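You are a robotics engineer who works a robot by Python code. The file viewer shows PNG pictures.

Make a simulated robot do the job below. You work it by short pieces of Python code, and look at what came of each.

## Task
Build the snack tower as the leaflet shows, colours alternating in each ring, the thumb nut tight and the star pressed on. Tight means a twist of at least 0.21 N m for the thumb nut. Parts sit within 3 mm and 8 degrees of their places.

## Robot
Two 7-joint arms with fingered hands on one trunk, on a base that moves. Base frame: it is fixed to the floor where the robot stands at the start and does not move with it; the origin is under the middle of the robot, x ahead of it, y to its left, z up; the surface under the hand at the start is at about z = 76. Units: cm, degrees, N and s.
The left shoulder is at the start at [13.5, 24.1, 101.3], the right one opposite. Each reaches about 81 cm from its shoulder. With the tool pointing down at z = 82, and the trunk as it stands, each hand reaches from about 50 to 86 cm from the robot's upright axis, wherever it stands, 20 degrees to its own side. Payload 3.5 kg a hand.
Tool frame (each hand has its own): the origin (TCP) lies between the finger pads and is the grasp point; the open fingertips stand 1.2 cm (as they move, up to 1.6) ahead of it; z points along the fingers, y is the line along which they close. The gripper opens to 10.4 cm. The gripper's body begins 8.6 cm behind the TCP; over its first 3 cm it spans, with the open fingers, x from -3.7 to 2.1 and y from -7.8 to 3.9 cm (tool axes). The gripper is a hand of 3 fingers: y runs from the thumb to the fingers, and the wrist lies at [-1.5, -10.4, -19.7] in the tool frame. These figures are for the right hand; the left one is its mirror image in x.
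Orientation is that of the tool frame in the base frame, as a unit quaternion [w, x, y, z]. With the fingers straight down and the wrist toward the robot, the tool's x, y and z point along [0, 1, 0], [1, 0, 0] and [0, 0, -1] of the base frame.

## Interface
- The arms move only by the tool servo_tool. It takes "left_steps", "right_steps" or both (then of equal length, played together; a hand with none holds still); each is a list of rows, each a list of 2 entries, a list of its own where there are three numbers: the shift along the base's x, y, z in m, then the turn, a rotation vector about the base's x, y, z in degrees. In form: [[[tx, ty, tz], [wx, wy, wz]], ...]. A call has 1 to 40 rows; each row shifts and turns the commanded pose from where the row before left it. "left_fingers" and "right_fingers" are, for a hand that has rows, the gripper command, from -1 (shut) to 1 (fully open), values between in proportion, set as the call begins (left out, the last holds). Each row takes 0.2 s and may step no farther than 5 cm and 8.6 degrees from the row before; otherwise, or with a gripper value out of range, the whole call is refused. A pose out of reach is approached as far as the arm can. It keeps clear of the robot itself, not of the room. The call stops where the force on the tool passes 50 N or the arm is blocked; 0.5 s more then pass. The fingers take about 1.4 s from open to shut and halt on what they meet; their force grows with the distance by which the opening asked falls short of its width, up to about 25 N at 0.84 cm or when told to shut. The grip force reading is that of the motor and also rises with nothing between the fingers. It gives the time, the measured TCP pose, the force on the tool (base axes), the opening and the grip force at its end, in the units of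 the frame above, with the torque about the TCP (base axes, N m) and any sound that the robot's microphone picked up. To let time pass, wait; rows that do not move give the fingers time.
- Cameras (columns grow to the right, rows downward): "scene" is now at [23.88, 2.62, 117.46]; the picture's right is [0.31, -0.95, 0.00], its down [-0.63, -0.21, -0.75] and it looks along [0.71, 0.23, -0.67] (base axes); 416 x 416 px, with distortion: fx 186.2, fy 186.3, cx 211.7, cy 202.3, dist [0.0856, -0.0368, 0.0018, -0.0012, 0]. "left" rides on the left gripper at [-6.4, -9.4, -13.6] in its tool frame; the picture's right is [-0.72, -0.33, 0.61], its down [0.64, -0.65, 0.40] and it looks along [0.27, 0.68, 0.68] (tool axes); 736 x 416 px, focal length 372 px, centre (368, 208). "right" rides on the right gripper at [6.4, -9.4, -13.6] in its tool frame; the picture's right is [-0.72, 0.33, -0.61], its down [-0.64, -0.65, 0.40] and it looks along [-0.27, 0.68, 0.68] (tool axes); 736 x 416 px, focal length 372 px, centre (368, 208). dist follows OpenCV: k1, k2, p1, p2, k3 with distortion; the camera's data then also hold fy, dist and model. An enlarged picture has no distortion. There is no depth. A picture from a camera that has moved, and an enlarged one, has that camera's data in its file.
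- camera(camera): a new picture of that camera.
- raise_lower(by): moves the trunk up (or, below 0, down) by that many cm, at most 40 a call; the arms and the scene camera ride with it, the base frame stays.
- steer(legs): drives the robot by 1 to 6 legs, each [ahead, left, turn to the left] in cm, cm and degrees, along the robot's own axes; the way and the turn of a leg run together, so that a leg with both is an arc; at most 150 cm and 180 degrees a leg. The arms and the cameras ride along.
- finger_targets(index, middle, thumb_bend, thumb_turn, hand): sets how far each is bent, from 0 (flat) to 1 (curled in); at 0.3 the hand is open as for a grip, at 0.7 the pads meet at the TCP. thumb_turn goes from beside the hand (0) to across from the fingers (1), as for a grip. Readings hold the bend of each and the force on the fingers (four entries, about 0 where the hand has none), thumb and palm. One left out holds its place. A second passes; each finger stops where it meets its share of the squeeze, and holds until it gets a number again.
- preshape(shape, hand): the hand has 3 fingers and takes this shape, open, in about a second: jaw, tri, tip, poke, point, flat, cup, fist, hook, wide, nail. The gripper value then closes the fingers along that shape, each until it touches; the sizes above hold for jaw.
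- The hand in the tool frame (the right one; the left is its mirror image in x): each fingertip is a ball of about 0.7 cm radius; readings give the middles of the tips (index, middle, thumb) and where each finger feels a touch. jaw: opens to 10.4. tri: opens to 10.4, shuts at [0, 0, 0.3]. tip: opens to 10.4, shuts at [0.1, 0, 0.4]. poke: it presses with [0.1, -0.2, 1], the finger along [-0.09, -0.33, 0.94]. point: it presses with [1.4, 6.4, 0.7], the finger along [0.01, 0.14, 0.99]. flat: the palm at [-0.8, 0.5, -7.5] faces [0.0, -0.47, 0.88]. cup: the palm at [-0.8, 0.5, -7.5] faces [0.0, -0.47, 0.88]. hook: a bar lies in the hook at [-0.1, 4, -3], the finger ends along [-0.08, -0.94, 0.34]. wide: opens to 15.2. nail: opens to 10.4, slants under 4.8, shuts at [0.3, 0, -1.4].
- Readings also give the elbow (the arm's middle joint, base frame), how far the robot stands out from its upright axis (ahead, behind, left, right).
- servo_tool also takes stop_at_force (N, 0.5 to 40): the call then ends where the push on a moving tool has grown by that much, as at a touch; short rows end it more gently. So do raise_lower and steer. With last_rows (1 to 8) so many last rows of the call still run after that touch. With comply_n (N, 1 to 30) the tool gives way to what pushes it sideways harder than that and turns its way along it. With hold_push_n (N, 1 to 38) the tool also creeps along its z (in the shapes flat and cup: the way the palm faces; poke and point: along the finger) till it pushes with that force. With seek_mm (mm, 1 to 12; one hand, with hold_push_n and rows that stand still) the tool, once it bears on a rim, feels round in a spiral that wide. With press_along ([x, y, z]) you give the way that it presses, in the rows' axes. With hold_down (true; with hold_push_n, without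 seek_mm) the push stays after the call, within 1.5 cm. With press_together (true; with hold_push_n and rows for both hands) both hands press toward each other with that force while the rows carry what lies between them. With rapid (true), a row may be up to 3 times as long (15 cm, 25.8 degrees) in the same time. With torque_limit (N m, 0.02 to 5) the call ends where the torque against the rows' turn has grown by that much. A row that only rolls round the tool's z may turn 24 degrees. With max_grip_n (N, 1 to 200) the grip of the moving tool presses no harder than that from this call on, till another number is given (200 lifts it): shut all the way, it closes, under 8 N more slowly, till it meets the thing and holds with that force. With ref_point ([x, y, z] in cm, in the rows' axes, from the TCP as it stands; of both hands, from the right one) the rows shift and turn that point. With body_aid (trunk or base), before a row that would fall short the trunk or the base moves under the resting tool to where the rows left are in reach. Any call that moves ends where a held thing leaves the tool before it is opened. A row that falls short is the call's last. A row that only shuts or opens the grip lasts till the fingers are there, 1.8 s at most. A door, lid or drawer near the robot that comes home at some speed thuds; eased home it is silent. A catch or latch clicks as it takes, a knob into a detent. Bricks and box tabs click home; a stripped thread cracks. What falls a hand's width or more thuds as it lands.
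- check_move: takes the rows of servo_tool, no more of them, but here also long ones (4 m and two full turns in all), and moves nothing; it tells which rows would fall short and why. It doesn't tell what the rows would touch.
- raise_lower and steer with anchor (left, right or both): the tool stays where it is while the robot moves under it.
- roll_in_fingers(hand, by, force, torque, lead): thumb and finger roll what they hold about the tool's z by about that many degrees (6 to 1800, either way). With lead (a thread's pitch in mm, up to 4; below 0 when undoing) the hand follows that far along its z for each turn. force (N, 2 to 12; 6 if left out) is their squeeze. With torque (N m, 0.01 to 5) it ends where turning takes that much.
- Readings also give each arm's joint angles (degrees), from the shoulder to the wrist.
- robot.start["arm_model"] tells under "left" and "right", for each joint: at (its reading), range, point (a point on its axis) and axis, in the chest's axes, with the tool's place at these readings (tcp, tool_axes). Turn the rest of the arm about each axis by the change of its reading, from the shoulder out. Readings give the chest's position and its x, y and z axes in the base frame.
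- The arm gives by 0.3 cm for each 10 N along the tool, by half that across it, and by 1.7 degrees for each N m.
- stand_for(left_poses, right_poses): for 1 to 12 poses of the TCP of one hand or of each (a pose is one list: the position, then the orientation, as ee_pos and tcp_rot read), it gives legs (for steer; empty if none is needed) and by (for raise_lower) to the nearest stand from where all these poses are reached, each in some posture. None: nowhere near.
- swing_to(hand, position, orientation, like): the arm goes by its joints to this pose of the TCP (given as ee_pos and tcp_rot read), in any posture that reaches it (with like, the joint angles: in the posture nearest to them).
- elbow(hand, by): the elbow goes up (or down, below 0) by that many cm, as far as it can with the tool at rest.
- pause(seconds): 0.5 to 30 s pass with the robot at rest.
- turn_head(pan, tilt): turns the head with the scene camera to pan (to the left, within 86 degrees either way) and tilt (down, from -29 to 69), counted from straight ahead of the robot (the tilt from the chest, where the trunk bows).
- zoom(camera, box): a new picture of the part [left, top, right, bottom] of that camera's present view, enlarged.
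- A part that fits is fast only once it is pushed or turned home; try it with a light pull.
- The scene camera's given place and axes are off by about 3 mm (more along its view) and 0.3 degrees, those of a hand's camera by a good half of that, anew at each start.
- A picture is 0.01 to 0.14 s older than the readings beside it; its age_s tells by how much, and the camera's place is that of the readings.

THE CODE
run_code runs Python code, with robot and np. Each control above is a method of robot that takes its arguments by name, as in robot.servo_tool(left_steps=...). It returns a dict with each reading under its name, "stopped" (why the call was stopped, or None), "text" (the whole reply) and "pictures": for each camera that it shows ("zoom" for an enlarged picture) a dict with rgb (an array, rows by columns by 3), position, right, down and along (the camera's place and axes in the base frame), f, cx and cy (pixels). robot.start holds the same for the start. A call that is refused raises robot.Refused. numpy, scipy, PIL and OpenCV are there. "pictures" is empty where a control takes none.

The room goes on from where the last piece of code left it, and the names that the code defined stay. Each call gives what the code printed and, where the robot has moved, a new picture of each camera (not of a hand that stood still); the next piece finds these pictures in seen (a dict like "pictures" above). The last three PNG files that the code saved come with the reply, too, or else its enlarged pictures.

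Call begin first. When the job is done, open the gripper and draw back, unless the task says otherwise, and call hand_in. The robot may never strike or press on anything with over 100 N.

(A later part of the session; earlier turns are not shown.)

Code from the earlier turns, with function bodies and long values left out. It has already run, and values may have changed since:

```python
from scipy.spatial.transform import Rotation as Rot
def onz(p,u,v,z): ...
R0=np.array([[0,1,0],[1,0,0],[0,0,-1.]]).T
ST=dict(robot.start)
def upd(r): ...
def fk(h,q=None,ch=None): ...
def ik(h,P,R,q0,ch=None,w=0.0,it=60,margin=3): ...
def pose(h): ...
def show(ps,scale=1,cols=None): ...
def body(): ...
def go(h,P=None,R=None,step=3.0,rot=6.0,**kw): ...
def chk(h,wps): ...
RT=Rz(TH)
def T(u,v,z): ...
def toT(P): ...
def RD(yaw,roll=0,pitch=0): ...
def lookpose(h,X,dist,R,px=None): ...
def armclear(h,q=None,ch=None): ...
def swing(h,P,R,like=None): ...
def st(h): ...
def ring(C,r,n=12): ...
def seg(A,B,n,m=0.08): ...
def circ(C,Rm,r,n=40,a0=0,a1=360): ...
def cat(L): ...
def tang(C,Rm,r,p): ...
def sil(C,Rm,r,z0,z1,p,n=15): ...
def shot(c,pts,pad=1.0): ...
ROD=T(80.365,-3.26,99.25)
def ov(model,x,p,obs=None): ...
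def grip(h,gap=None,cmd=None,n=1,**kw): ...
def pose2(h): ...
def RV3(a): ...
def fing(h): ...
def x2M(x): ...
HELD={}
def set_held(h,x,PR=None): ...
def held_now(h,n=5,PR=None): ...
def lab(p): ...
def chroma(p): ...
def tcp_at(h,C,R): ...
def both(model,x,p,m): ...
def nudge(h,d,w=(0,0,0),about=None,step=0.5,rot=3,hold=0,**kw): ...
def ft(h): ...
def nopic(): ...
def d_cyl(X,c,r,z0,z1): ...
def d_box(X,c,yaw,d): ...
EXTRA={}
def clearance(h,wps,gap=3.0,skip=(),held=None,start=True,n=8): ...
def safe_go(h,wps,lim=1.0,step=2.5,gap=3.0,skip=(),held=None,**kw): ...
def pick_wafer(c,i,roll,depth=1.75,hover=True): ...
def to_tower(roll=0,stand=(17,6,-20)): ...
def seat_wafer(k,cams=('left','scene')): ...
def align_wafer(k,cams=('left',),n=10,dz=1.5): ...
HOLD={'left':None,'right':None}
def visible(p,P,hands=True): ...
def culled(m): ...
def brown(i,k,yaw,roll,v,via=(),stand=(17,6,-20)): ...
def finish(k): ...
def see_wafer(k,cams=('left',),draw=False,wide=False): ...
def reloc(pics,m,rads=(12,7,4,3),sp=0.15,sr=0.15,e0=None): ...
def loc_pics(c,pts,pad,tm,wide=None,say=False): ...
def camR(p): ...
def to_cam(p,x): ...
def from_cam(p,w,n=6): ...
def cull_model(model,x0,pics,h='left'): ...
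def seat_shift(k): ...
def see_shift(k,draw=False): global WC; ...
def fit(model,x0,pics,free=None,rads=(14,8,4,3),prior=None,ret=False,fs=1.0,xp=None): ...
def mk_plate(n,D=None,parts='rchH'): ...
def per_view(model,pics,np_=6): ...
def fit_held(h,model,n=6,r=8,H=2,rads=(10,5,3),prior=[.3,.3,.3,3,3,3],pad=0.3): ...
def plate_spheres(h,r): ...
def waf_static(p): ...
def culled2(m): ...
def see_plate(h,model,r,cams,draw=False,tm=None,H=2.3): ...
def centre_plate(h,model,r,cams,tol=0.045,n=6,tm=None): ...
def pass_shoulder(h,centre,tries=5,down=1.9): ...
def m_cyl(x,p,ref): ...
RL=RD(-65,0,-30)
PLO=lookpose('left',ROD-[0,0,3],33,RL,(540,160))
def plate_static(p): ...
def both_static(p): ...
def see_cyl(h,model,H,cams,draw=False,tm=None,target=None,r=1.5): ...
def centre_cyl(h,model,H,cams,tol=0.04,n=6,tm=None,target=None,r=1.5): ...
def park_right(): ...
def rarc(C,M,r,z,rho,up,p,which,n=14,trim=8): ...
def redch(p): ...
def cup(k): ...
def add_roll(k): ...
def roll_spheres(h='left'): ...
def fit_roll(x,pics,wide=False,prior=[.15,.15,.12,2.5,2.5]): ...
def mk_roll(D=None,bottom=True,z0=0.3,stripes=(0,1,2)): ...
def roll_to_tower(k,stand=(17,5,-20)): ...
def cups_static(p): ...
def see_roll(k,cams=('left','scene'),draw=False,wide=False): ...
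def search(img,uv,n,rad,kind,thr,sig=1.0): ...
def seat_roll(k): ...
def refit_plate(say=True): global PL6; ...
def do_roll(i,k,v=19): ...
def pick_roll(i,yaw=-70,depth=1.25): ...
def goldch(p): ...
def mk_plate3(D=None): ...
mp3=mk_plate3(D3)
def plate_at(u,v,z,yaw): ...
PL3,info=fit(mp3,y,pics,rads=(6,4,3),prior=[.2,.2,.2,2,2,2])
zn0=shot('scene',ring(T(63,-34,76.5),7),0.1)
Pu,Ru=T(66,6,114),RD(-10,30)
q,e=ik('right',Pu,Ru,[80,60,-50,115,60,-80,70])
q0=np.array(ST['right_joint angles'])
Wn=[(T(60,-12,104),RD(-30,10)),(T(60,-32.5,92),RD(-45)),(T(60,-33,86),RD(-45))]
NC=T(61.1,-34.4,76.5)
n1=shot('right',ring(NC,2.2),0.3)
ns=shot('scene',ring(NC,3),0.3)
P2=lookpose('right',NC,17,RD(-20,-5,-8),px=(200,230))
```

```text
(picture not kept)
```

```python
topv=np.array([(797,192),(910,225),(997,313),(1037,435),(1023,557),(950,657),(838,700),(720,671),(626,580),(585,452),(609,322),(685,227)])/2
V=np.array([toT(onz(n1,a,b,77.0)) for a,b in topv]); c=V.mean(0); print(c,np.linalg.norm(V-c,axis=1),np.degrees(np.arctan2(*(V-c)[:,1::-1].T))%30)
def mk_nut(D=None,hole=True):
    def m(x,p,ref):
        R_,h_,rh=D if D is not None else x[6:9]
        C=T(*x[:3]); M=RV3([x[3],x[4],x[5]]); Cr=T(*ref[:3]); Mr=RV3([ref[3],ref[4],ref[5]])
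        cam=Mr.T@(np.array(p['position'])-Cr); hr=D[1] if D is not None else ref[7]; Rr=D[0] if D is not None else ref[6]
        vt=lambda k,z:C+M@np.array([R_*np.cos(np.radians(30*k)),R_*np.sin(np.radians(30*k)),z])
        vis=[cam[:2]@[np.cos(np.radians(30*k+15)),np.sin(np.radians(30*k+15))]>Rr*0.966 for k in range(12)]
        above=cam[2]>hr; below=cam[2]<0
        out=[];inn=[]
        for k in range(12):
            if vis[k]:
                (inn if below else out).append(seg(vt(k,0),vt(k+1,0),4,0.2))
                (inn if above else out).append(seg(vt(k,h_),vt(k+1,h_),4,0.2))
            else:
                if above: out.append(seg(vt(k,h_),vt(k+1,h_),4,0.2))
                if below: out.append(seg(vt(k,0),vt(k+1,0),4,0.2))
            if vis[k]!=vis[k-1]: out.append(seg(vt(k,0),vt(k,h_),4,0.2))
        L=[(*cat(out),chroma,'edge',2)]
        if hole and above: L.append((*circ(C+M@[0,0,h_],M,rh,12),lab,'edge',1.5))
        return L
    return m
yaw0=np.median(np.degrees(np.arctan2(*(V-c)[:,1::-1].T))%30)
x0=[c[0],c[1],76.0,0,0,yaw0,1.45,1.0,0.43]
xn,info=fit(mk_nut(),x0,[n1],free=[0,1,5,6,7,8],rads=(12,8,4,3)); print(xn,info)
xn2,info=fit(mk_nut(),xn,[n1,ns,zn0],free=[0,1,2,5,6,7,8],rads=(12,8,4,3)); print(xn2,info)
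show([ov(mk_nut(),xn,p) for p in (n1,ns,zn0)]); nopic()
```

```text
[ 60.78 -34.55  77.  ] [1.52 1.51 1.51 1.5  1.51 1.51 1.5  1.49 1.49 1.49 1.49 1.51] [21.78 21.67 21.42 21.   21.86 21.28 20.9  21.27 21.46 21.96 21.87 22.1 ]
[ 60.79 -34.57  76.     0.     0.    21.38   1.52   0.95   0.44] {'n': 66, 'inl': 65, 'med': 0.14}
[ 60.71 -34.23  76.63   0.     0.    21.4    1.48   0.93   0.43] {'n': 173, 'inl': 123, 'med': 0.67}
at 996 s; pictures: v114.png
```

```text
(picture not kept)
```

```python
DN=[1.51,0.96,0.435]; mn=mk_nut(DN)
def tipmid(h):
    t=np.array(ST[h+'_fingertips']); return (t[0]+t[2])/2
Rn=RD(-53.6)
G=T(xn[0],xn[1],79.0); Pn=G-Rn@tipmid('right')
print(clearance('right',[(Pn,Rn)],4.5))
r=safe_go('right',[(Pn,Rn)],lim=1.0,step=1.5,gap=4.5); st('right')
n2=shot('right',ring(NC,2.4),0.3)
xa,info=fit(mk_nut(),xn,[n2],free=[0,1,5,6,7,8],rads=(14,8,4,3)); print(xa,info)
xb,info=fit(mk_nut(),xa,[n1,n2],free=[0,1,2,5,6,7,8],rads=(8,4,3)); print(xb,info)
show([ov(mk_nut(),xa,n2)],scale=1.5); nopic()
```

```text
[('tbox', 1.5), ('wall', 2.1), ('table', 2.2)]
right T [ 60.74 -34.75  79.51] rv [ -0.1  -0.1 -53.6] F [-0.6, 0.0, 0.5] gap 4.47 grip 0.0 q [ 60  95 -79 101  43 -50  89] elb [ 29.1 -28.1 113.3] wr [ 53.3 -27.1  99.2]
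[ 60.71 -34.6   76.     0.     0.    21.97   1.52   0.97   0.44] {'n': 57, 'inl': 56, 'med': 0.25}
[ 60.72 -34.28  76.51   0.     0.    21.38   1.48   0.95   0.43] {'n': 123, 'inl': 93, 'med': 0.62}
at 998 s; pictures: scene, right, v115.png, v116.png
```

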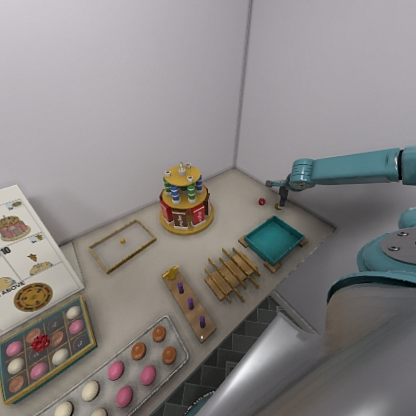

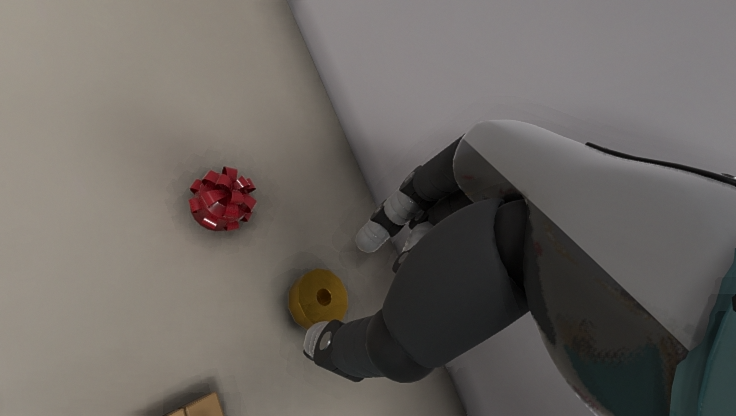

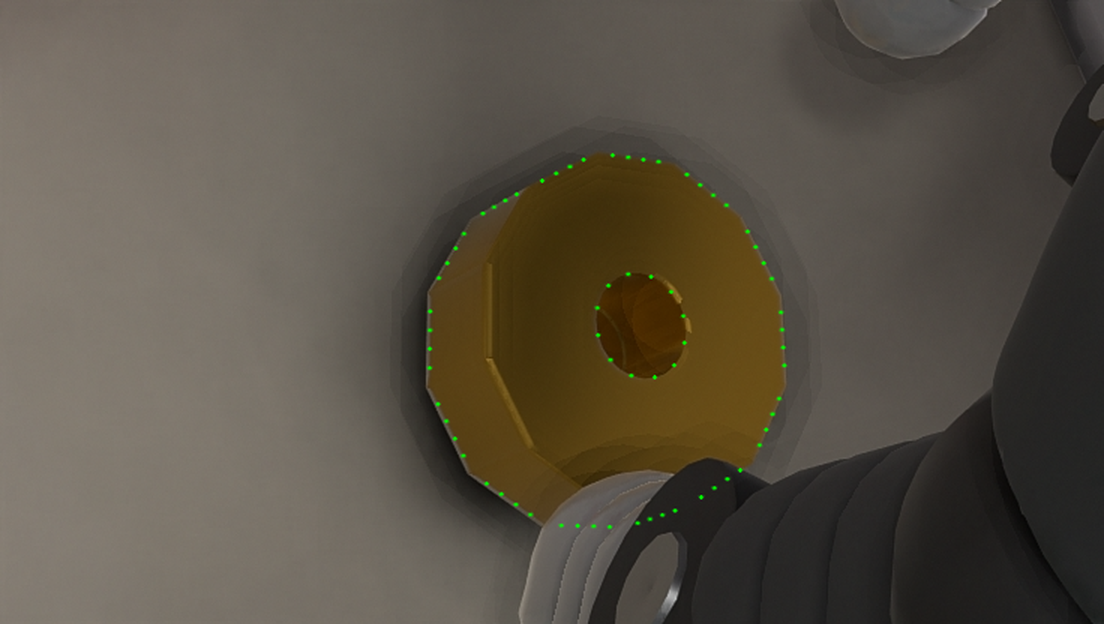

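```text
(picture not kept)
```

```python
G=T(60.71,-34.52,77.5); Pn=G-Rn@tipmid('right')
r=go('right',Pn,Rn,step=0.3,stop_at_force=2.5); print(r['stopped']); ft('right')
r=nudge('right',[0,0,-1.0],step=0.08,stop_at_force=2.0); print(r['stopped']); ft('right'); fing('right')
n3=shot('right',ring(NC,2.4),0.3)
for zz in (76.0,76.2):
    x0=xa.copy(); x0[2]=zz
    xc,info=fit(mk_nut(),x0,[n3],free=[0,1,5,6,7,8],rads=(14,8,4,3)); print(xc,info)
P,R=pose('right'); print('tips',[toT(P+R@np.array(t)) for t in ST['right_fingertips']])
show([ov(mk_nut(),xc,n3)],scale=1.5); nopic()
```

```text
None
right [ 60.71 -34.62  77.8 ] F [-0.38 -0.55 -0.5 ] T [-0.02  0.03 -0.01] gap 4.47 [0.1, 0.0, 0.0, 0.0, 0.1, 0.0]
STOPPED: stopped in row 12 (right hand): the force on the tool changed by as much as was asked; the commanded pose now lies on the row's line, as far along as the tool got
stopped in row 12 (right hand): the force on the tool changed by as much as was asked; the commanded pose now lies on the row's line, as far along as the tool got
right [ 60.8  -34.67  77.25] F [0.17 0.48 0.4 ] T [0.06 0.03 0.02] gap 4.47 [0.1, 0.1, 0.0, 0.0, 0.5, 0.0]
right gap 4.47 grip 0.0 ff [0.1, 0.1, 0.0, 0.0, 0.5, 0.0] tips [[-0.02, 3.08, 0.37], [-0.89, -0.39, -4.69], [-0.01, -3.07, 0.33]] F [0.1, 0.5, 0.4]
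[ 60.76 -34.71  76.     0.     0.    21.75   1.54   0.96   0.46] {'n': 67, 'inl': 64, 'med': 0.29}
[ 60.76 -34.55  76.2    0.     0.    21.72   1.52   0.95   0.44] {'n': 67, 'inl': 65, 'med': 0.34}
tips [array([ 62.62, -37.16,  76.89]), array([ 59.85, -34.88,  81.94]), array([ 58.97, -32.21,  76.91])]
at 1002 s; pictures: scene, right, v117.png, v118.png
```

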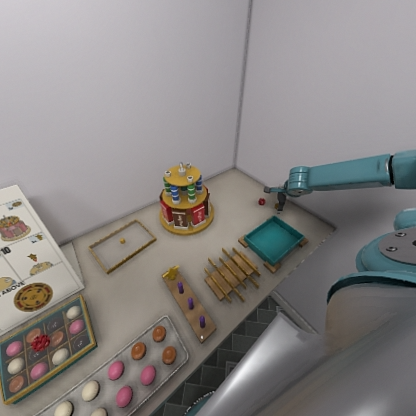

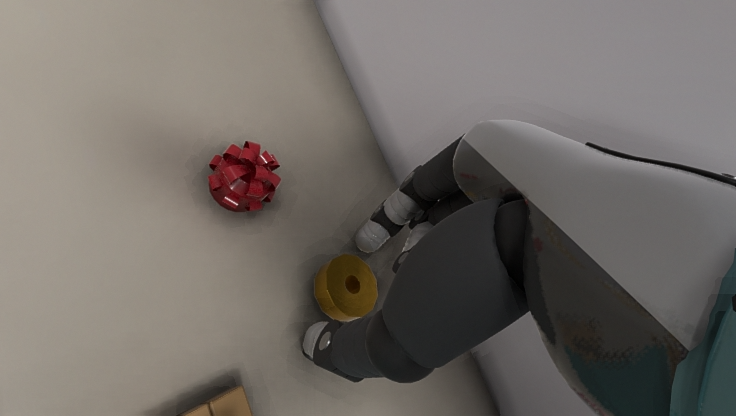

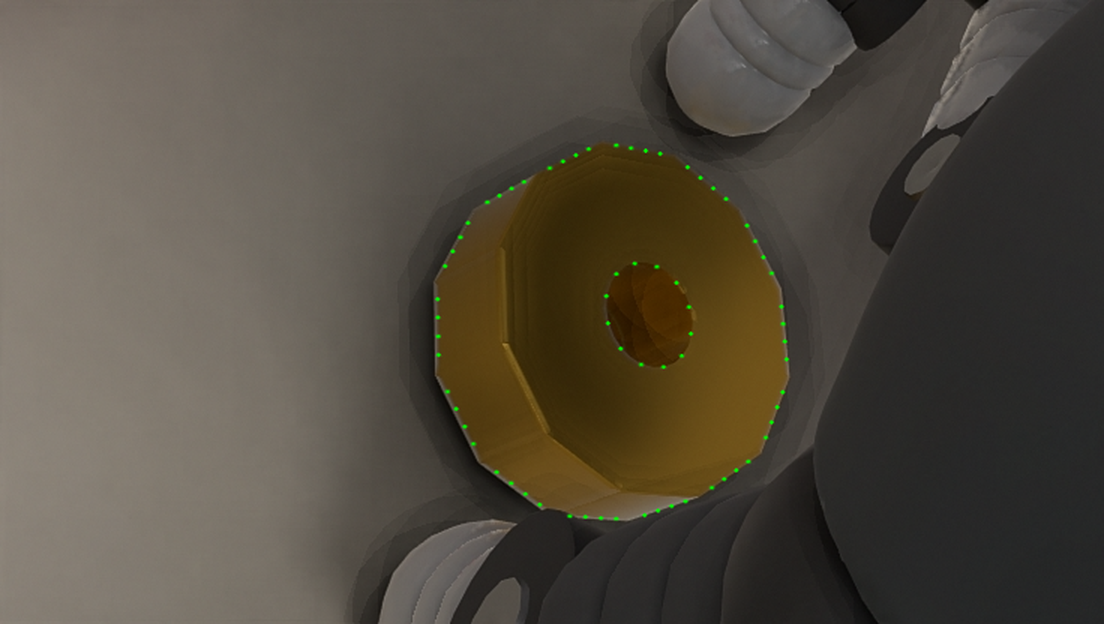

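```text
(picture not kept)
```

```python
DN=[1.515,0.95,0.44]; mn=mk_nut(DN)
nudge('right',[-0.03,0.08,0.05],hold=1)
r=grip('right',cmd=-1,max_grip_n=8,n=4); fing('right'); ft('right')
set_held('right',np.array([60.76,-34.56,76.18,0,0,21.7]))
y,z=fit_held('right',mn,r=2.2,H=1,prior=[.2,.2,.15,4,4,5])
r=nudge('right',[0,0,2.4],step=0.4,hold=3); ft('right')
upd(robot.pause(seconds=1.5))
y,z=fit_held('right',mn,r=2.2,H=1,prior=[.2,.2,.15,4,4,5]); fing('right'); print(HELD['right'][0])
show([ov(mn,y,z)],scale=1.5); nopic()
```

```text
right gap 2.64 grip 7.8 ff [2.3, 0.0, 0.0, 0.1, 3.1, 0.1] tips [[0.02, 1.92, 0.41], [-0.89, -0.39, -4.69], [-0.01, -2.14, 0.28]] F [0.0, -0.5, 0.4]
right [ 60.68 -34.6   77.3 ] F [-0.07 -0.49  0.4 ] T [0.04 0.   0.02] gap 2.64 [2.3, 0.0, 0.0, 0.1, 3.1, 0.1]
held [ 60.77 -34.63  76.23   0.97  -0.19  22.6 ] change [ 0.01 -0.07  0.05  0.97 -0.19  0.9 ] {'n': 50, 'inl': 50, 'med': 0.24}
right [ 60.83 -34.47  79.59] F [-0.04  0.41 -0.7 ] T [ 0.03 -0.01 -0.02] gap 2.3 [6.7, 0.0, 0.0, 0.0, 6.7, 0.0]
held [ 60.91 -34.56  78.55   1.15   1.    23.94] change [-0.02 -0.08  0.    0.14  1.22  1.28] {'n': 49, 'inl': 46, 'med': 0.27}
right gap 2.3 grip 7.9 ff [6.7, 0.0, 0.0, 0.1, 6.7, 0.0] tips [[0.02, 1.92, 0.41], [-0.87, -0.28, -5.93], [0.04, -1.93, 0.35]] F [0.3, 0.0, -0.2]
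[0.03 0.2  0.99]
at 1007 s; pictures: scene, right, v119.png, v120.png
```

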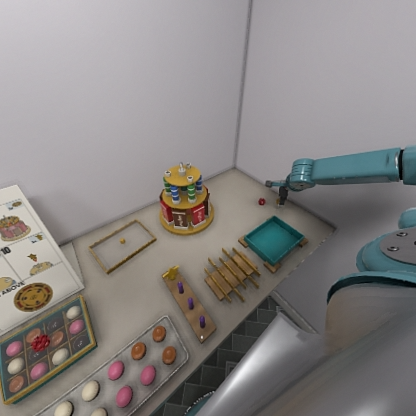

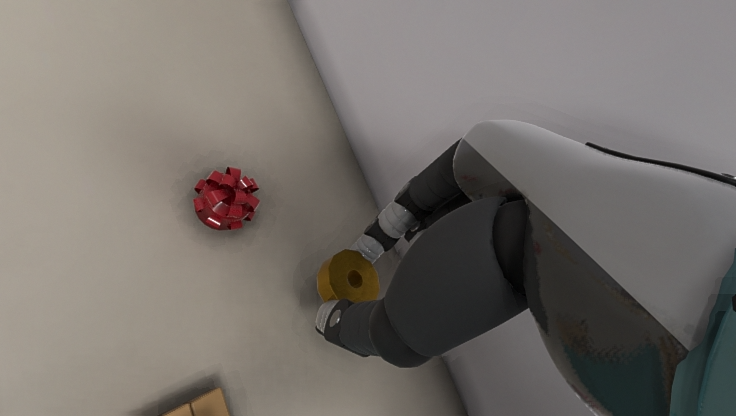

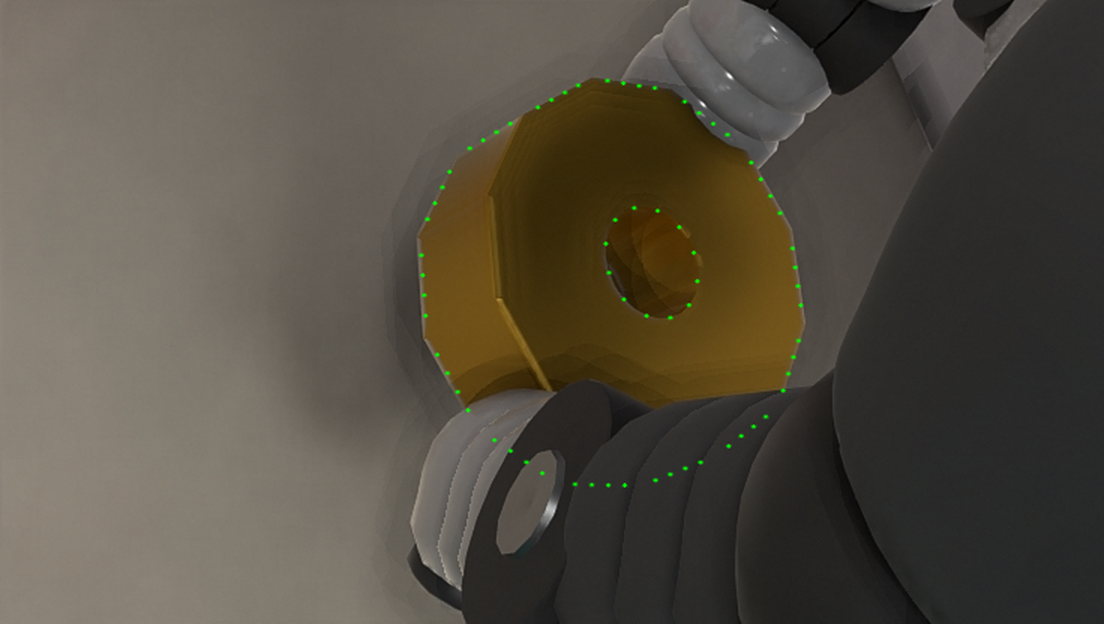

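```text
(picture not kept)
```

```python
HOLD['right']=np.array([np.r_[HELD['right'][0]-[0,0,0.45],1.6]])
Wn=[(T(60.5,-34,88),RD(-53.6)),(T(62,-24,103),RD(-35)),(T(74,-3,106),RD(-10))]
r=safe_go('right',Wn,lim=1.0,step=2.0,gap=2.6,held=HOLD['right']); st('right')
y,z=fit_held('right',mn,r=2.2,H=1,prior=[.2,.2,.15,4,4,5]); print(HELD['right'][0])
print(toT(PLO),Rot.from_matrix(RT.T@RL@R0.T).as_rotvec(degrees=True))
WL=[(T(68,36,114),RD(-40,0,-10)),(PLO,RL)]
print(chk('left',WL)['text'][:200], clearance('left',WL,3.5)); nopic()
```

```text
right T [ 73.94  -3.03 106.14] rv [  0.    0.  -10.1] F [0.7, 0.4, -1.2] gap 2.45 grip 7.9 q [  88   53  -46  110   59 -104   52] elb [ 48.1 -20.1 110.4] wr [ 63.3  -2.5 125.9]
held [ 73.98  -2.92 105.18   0.41  -0.3   67.43] change [-0.1   0.16  0.11 -0.44 -1.89  0.08] {'n': 49, 'inl': 43, 'med': 0.31}
[0.17 0.08 0.88]
[ 84.    14.42 103.46] [-17.   -26.68 -63.44]
every row is in reach
left fingertips at the last pose, as now bent (base frame): [[81.7, 24.1, 104.4], [83.1, 25.0, 104.4], [79.8, 28.1, 101.9]] [('back', 8.2), ('leaflet', 10.7), ('p3', 13.0)]
at 1013 s; pictures: scene, right, v121.png
```

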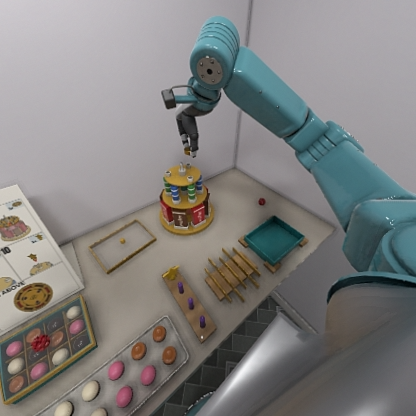

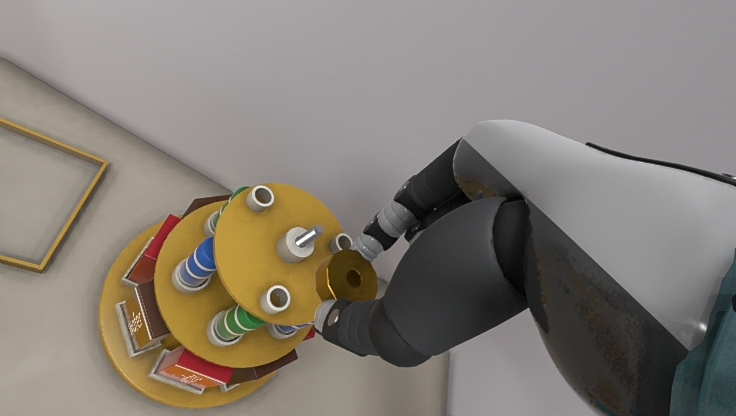

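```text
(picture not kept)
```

```python
r=safe_go('left',WL,lim=3,step=2.5,gap=3.5); st('left')
upd(robot.turn_head(pan=-30,tilt=32))
pts=np.vstack([ring(ROD-[0,0,1.5],1.6),ROD+[0,0,0.6],ROD-[0,0,3.3]])
rl=shot('left',pts,0.1); rr=shot('right',pts,0.1); rs=shot('scene',pts,0.1)
show([rl['rgb'],rr['rgb'],rs['rgb']],scale=1.3,cols=2); nopic()
```

```text
left T [ 83.88  14.61 103.52] rv [-17.3 -26.6 -63.7] F [0.6, 0.4, 0.1] gap 3.52 grip 0.1 q [ 92   1 -62  53  93 -44 -30] elb [ 56.1  49.3 108.9] wr [ 77.4  32.3 115.4]
at 1020 s; pictures: scene, left, v122.png, v123.png
```

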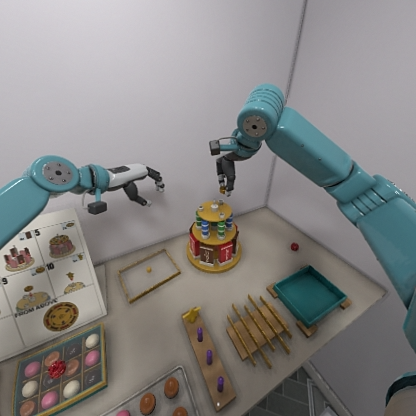

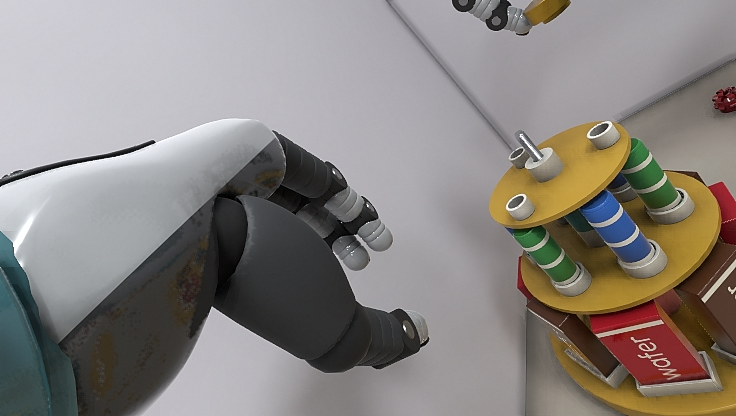

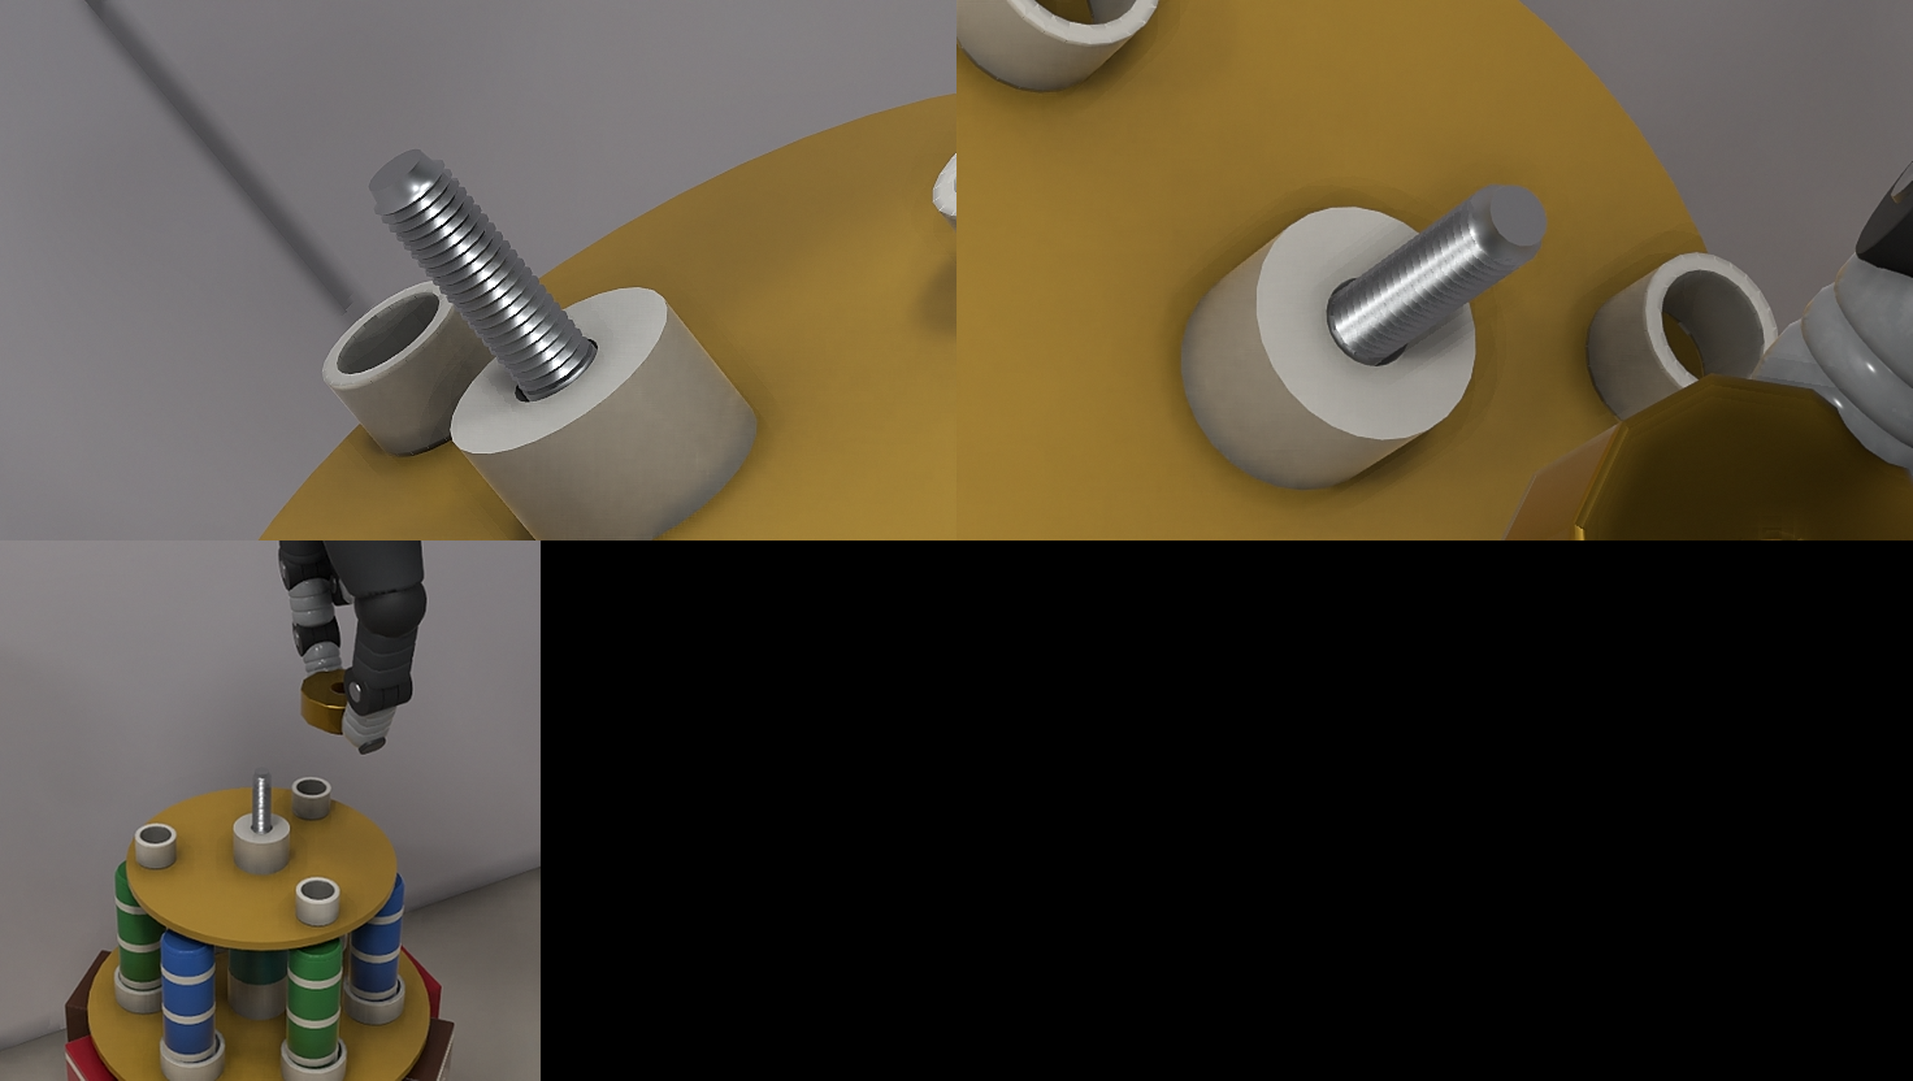

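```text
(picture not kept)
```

```python
nopic()
```

```text
at 1020 s; pictures: v124.png
```

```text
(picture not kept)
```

```python
def tm3(p):
    L=[l for l in mp3(PL3,p,PL3)]
    L.append((*sil(T(*toT(ROD)[:2],0),np.eye(3),0.385,96.7,98.7,p,16),lab,'edge',2))
    out=[]
    for P,Tn,a,b,c in L:
        v=visible(p,P+0.35*(p['position']-P)/np.linalg.norm(p['position']-P,axis=1)[:,None])
        if v.any(): out.append((P[v],Tn[v],a,b,c))
    return out
W3=np.vstack([ring(T(80.365,-3.26,95),6.2),ROD])
def see_nut(cams=('left','right','scene'),draw=False,held=True,y0=None,prior=[.2,.2,.2,2.5,2.5,4]):
    PR=pose2('right'); yh=held_now('right',6,PR) if y0 is None else np.array(y0); C=T(*yh[:3])
    pts=np.vstack([ring(C,1.7),ring(C+[0,0,1],1.7),ring(ROD-[0,0,2.9],1.3)])
    pics=[loc_pics(c,pts,0.2,tm3,wide=W3,say=draw) for c in cams]
    y,info=fit(mn,yh,pics,rads=(14,8,4,3),prior=prior)
    if held: set_held('right',y,PR)
    print('nut off',y[:3]-toT(ROD),y[3:],info,'in tool',PR[1].T@(T(*y[:3])-PR[0]))
    if draw: show([both(mn,y,p,tm3) for p in pics],1.2,cols=2)
    return y
Rr=RD(-10)
r=safe_go('right',[(tcp_at('right',ROD+[0,0,5],Rr),Rr),(tcp_at('right',ROD+[0,0,1.2],Rr),Rr)],lim=0.0,step=1.0,gap=2.6,held=HOLD['right'],skip=('rod',)); st('right')
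y=see_nut(draw=True); nopic()
```

```text
right T [ 80.29  -3.43 101.41] rv [-0.2 -0.3 -9.9] F [-0.3, -0.6, 0.2] gap 2.45 grip 7.6 q [ 85  48 -51  96  52 -93  46] elb [ 49.7 -18.3 108.6] wr [ 69.6  -3.1 121.1]
  left [ 0.04  0.07  0.1   0.03  0.04 -0.01] {'n': 312, 'inl': 291, 'med': 0.31}
  right [ 0.01 -0.07  0.05 -0.01 -0.02 -0.1 ] {'n': 226, 'inl': 212, 'med': 0.29}
  scene [-0.    0.05 -0.01 -0.02  0.05  0.01] {'n': 410, 'inl': 401, 'med': 0.17}
nut off [ 0.03 -0.03  1.34] [-0.31  0.15 68.38] {'n': 144, 'inl': 116, 'med': 0.72} in tool [0.21 0.08 0.78]
at 1022 s; pictures: scene, right, v125.png, v126.png
```

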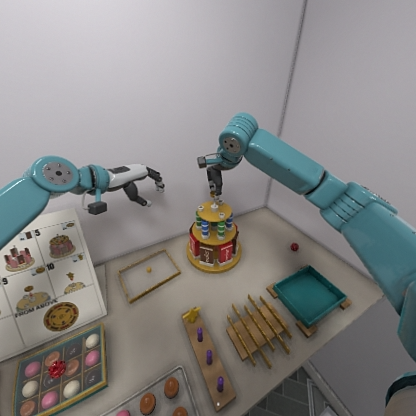

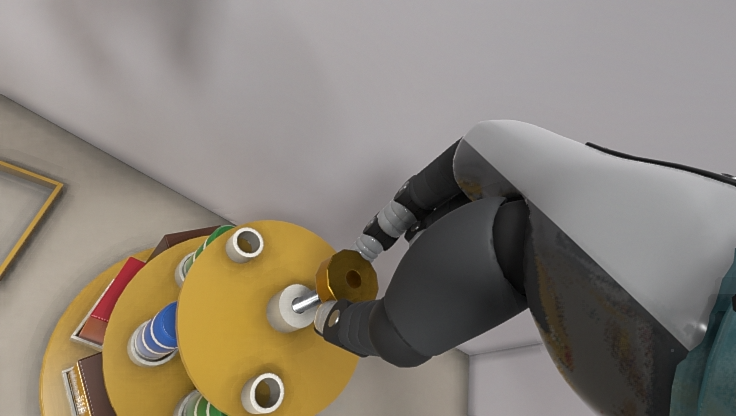

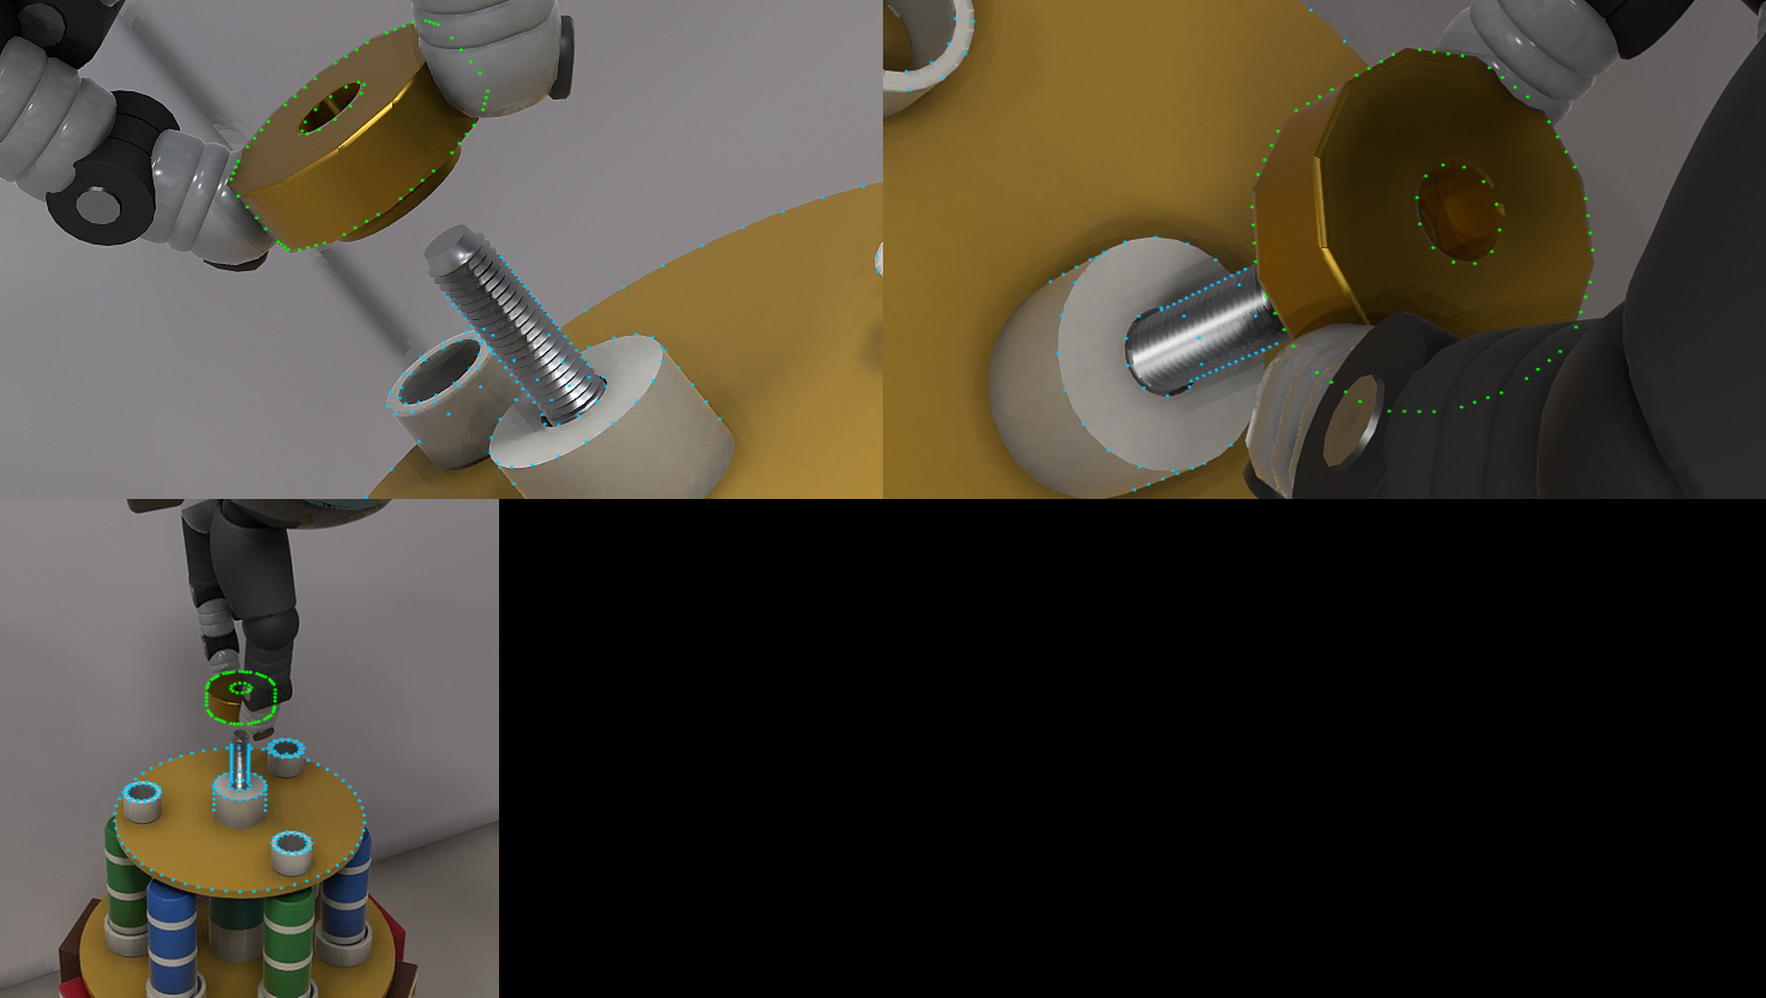

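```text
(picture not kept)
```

```python
def mk_nut2(D=None):
    m0=mk_nut(None if D is None else D[:3])
    def m(x,p,ref):
        rc,hc=(x[9:11] if D is None else D[3:5]); L=m0(x,p,ref)
        if p['cam']=='left':
            C,M=x2M(x[:6]); Cr,Mr=x2M(ref[:6]); ph,al,_=tang(Cr,Mr,1.0,p)
            L.append((*circ(C+M@[0,0,-hc],M,rc,14,ph-55,ph+55),chroma,'edge',2))
        return L
    return m
C=T(*y[:3]); pts=np.vstack([ring(C,1.7),ring(C+[0,0,1],1.7),ring(ROD-[0,0,2.9],1.3)])
pics=[loc_pics(c,pts,0.2,tm3,wide=W3) for c in ('left','right','scene')]
xd,info=fit(mk_nut2(),np.r_[y,1.5,0.95,0.43,0.95,0.4],pics,rads=(12,8,4,3)); print(xd,info,xd[:3]-toT(ROD))
show([both(mk_nut2(),xd,p,tm3) for p in pics[:2]],1.2,cols=2); nopic()
```

```text
[ 80.42  -3.28 100.57  -0.1    0.16  67.17   1.48   0.99   0.43   0.89   0.39] {'n': 163, 'inl': 149, 'med': 0.45} [ 0.05 -0.02  1.32]
at 1022 s; pictures: v127.png, v128.png
```

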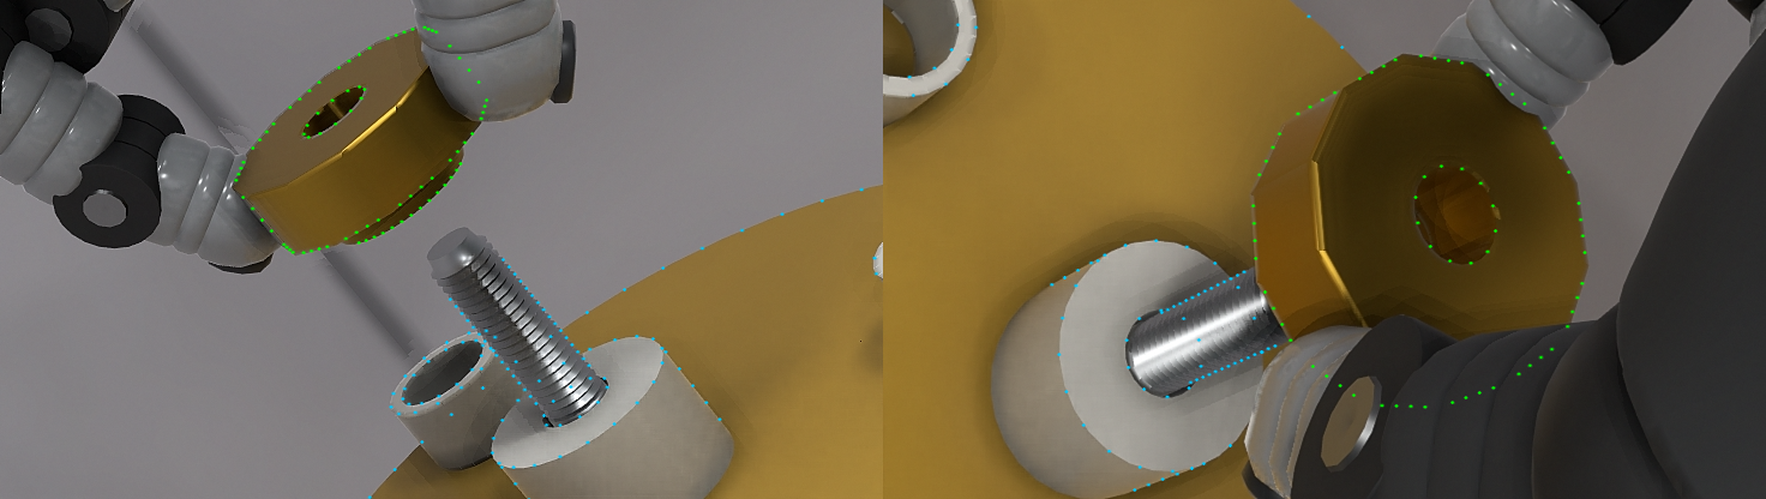

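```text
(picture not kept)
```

```python
DN=[1.485,0.99,0.43,0.89,0.39]; mn=mk_nut2(DN); set_held('right',xd[:6])
nudge('right',[-0.04,0.02,-0.6],hold=2)
for i in range(5):
    y=see_nut(); d=toT(ROD)-y[:3]
    if np.hypot(d[0],d[1])<0.035: break
    nudge('right',[0.75*d[0],0.75*d[1],0],hold=2)
r=nudge('right',[0,0,-1.3],step=0.06,stop_at_force=2.0); print(r['stopped']); ft('right')
y=see_nut(draw=True); nopic()
```

```text
nut off [ 0.   -0.01  0.73] [-0.06  0.13 67.56] {'n': 158, 'inl': 145, 'med': 0.43} in tool [ 0.19 -0.    0.72]
None
right [80.26 -3.45 99.47] F [ 0.34  0.25 -0.3 ] T [-0.02  0.01  0.01] gap 2.51 [6.6, 0.0, 0.0, 0.1, 6.4, 0.1]
  left [ 0.05  0.08  0.09  0.04  0.02 -0.  ] {'n': 253, 'inl': 238, 'med': 0.33}
  right [ 0.01 -0.04  0.   -0.03 -0.01 -0.01] {'n': 148, 'inl': 137, 'med': 0.26}
  scene [-0.01  0.03  0.02 -0.03  0.05  0.01] {'n': 327, 'inl': 316, 'med': 0.24}
nut off [ 0.03 -0.   -0.59] [ 1.01  1.46 67.62] {'n': 155, 'inl': 138, 'med': 0.47} in tool [0.21 0.07 0.78]
at 1028 s; pictures: scene, right, v129.png, v130.png
```

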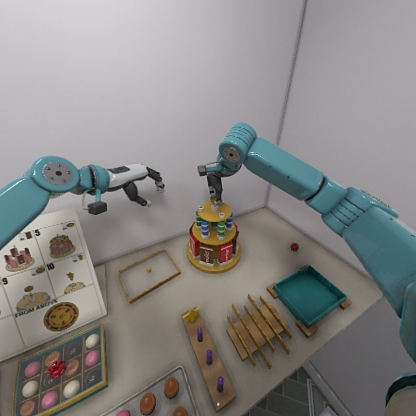

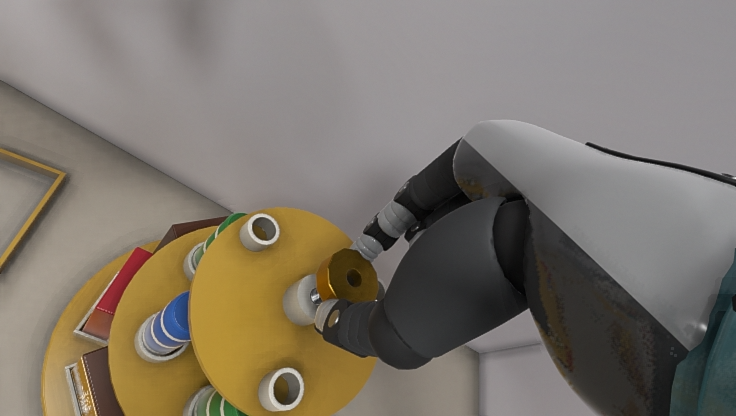

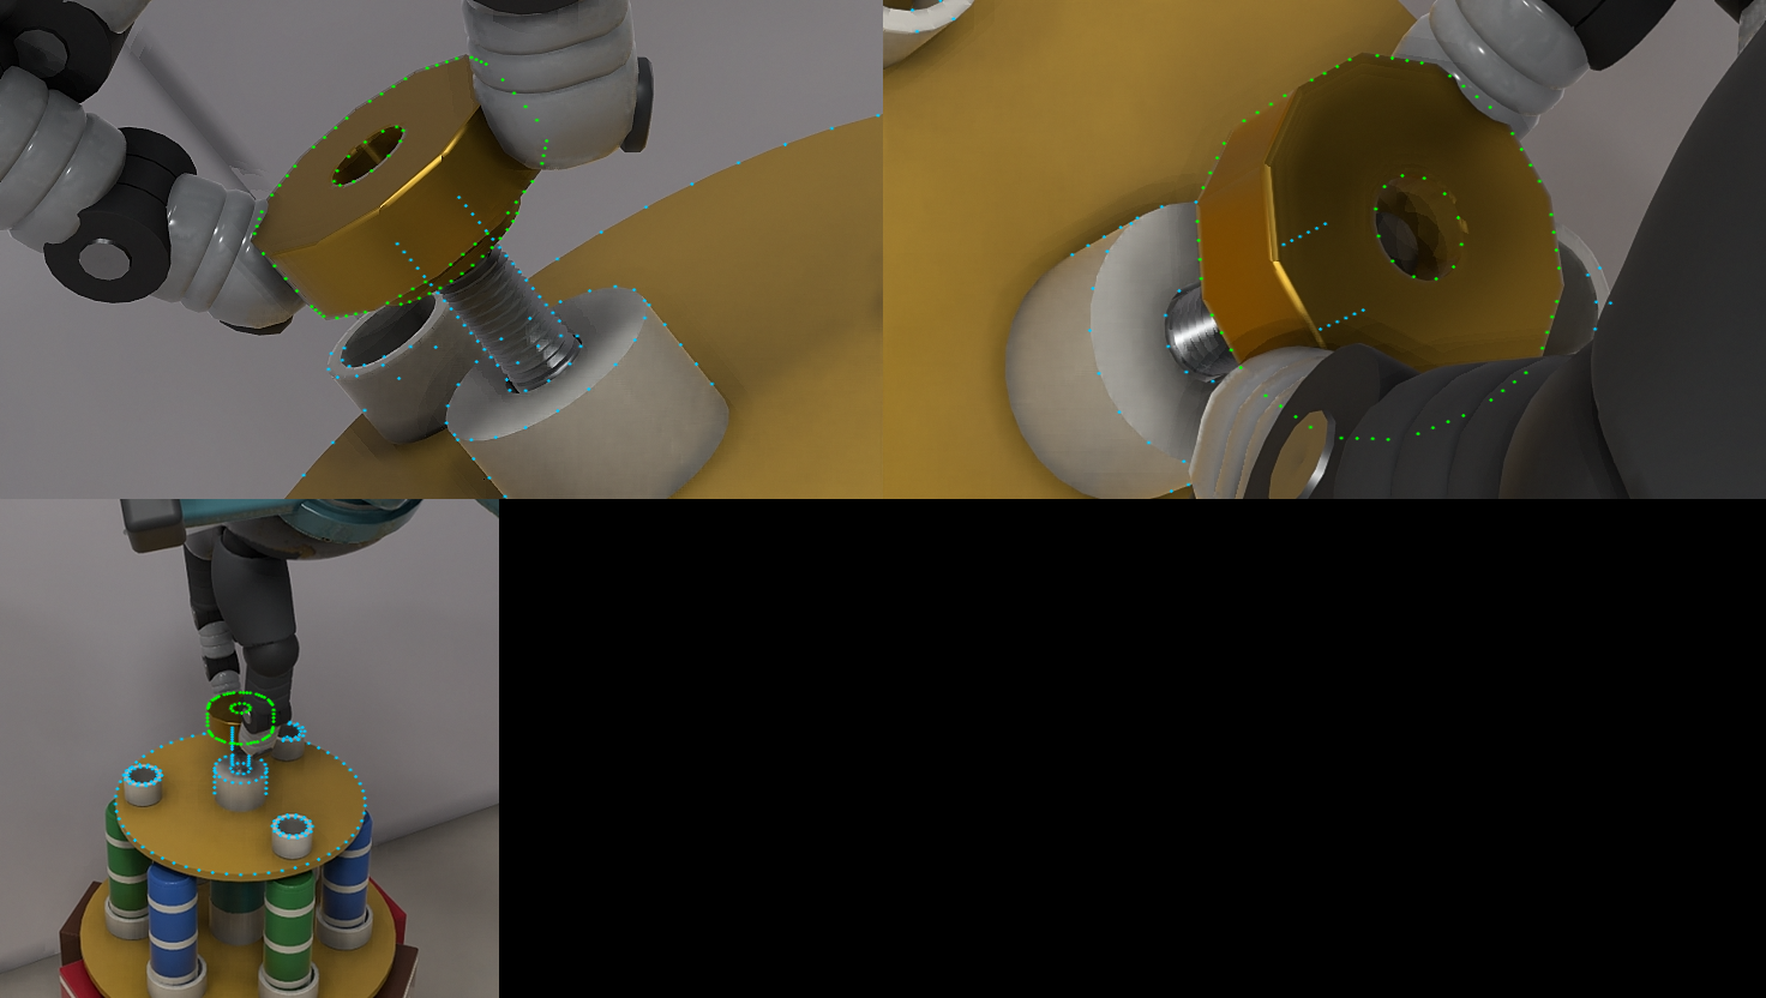

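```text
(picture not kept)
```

```python
r=nudge('right',[0,0,-1.0],step=0.05,stop_at_force=2.0); print(r['stopped']); ft('right'); print(r['text'][-400:])
y=see_nut(draw=True); nopic()
```

```text
None
right [80.32 -3.36 98.43] F [ 0.06 -0.31 -0.7 ] T [0.   0.03 0.  ] gap 2.59 [6.8, 0.0, 0.0, 0.0, 6.8, 0.0]
0.3, -89.6, 46.9]
right_elbow: [51.18, -11.43, 107.31]
right joints allow a turn about the tool's z of: [110.0, -110.0]
trunk travel left (down, up): [-22.6, 52.8]
robot x, y, heading: [14.07, 28.11, 10.3]
stands out: [69.0, 24.0, 30.5, 53.2]
chest position: [20.82, 29.36, 113.19]
chest axes: [[0.9652, 0.1747, -0.1946], [-0.1781, 0.984, 0.0], [0.1915, 0.0346, 0.9809]]
head pan, tilt: [-30.0, 32.0]
  left [ 0.07  0.08  0.08  0.05 -0.02  0.  ] {'n': 168, 'inl': 156, 'med': 0.25}
  right [ 0.05 -0.   -0.   -0.08 -0.   -0.07] {'n': 120, 'inl': 110, 'med': 0.21}
  scene [-0.03  0.06 -0.03 -0.02  0.08 -0.02] {'n': 267, 'inl': 255, 'med': 0.25}
nut off [-0.06 -0.03 -1.6 ] [ 0.2   0.7  66.61] {'n': 156, 'inl': 132, 'med': 0.54} in tool [ 0.11 -0.02  0.75]
at 1032 s; pictures: scene, right, v131.png, v132.png
```

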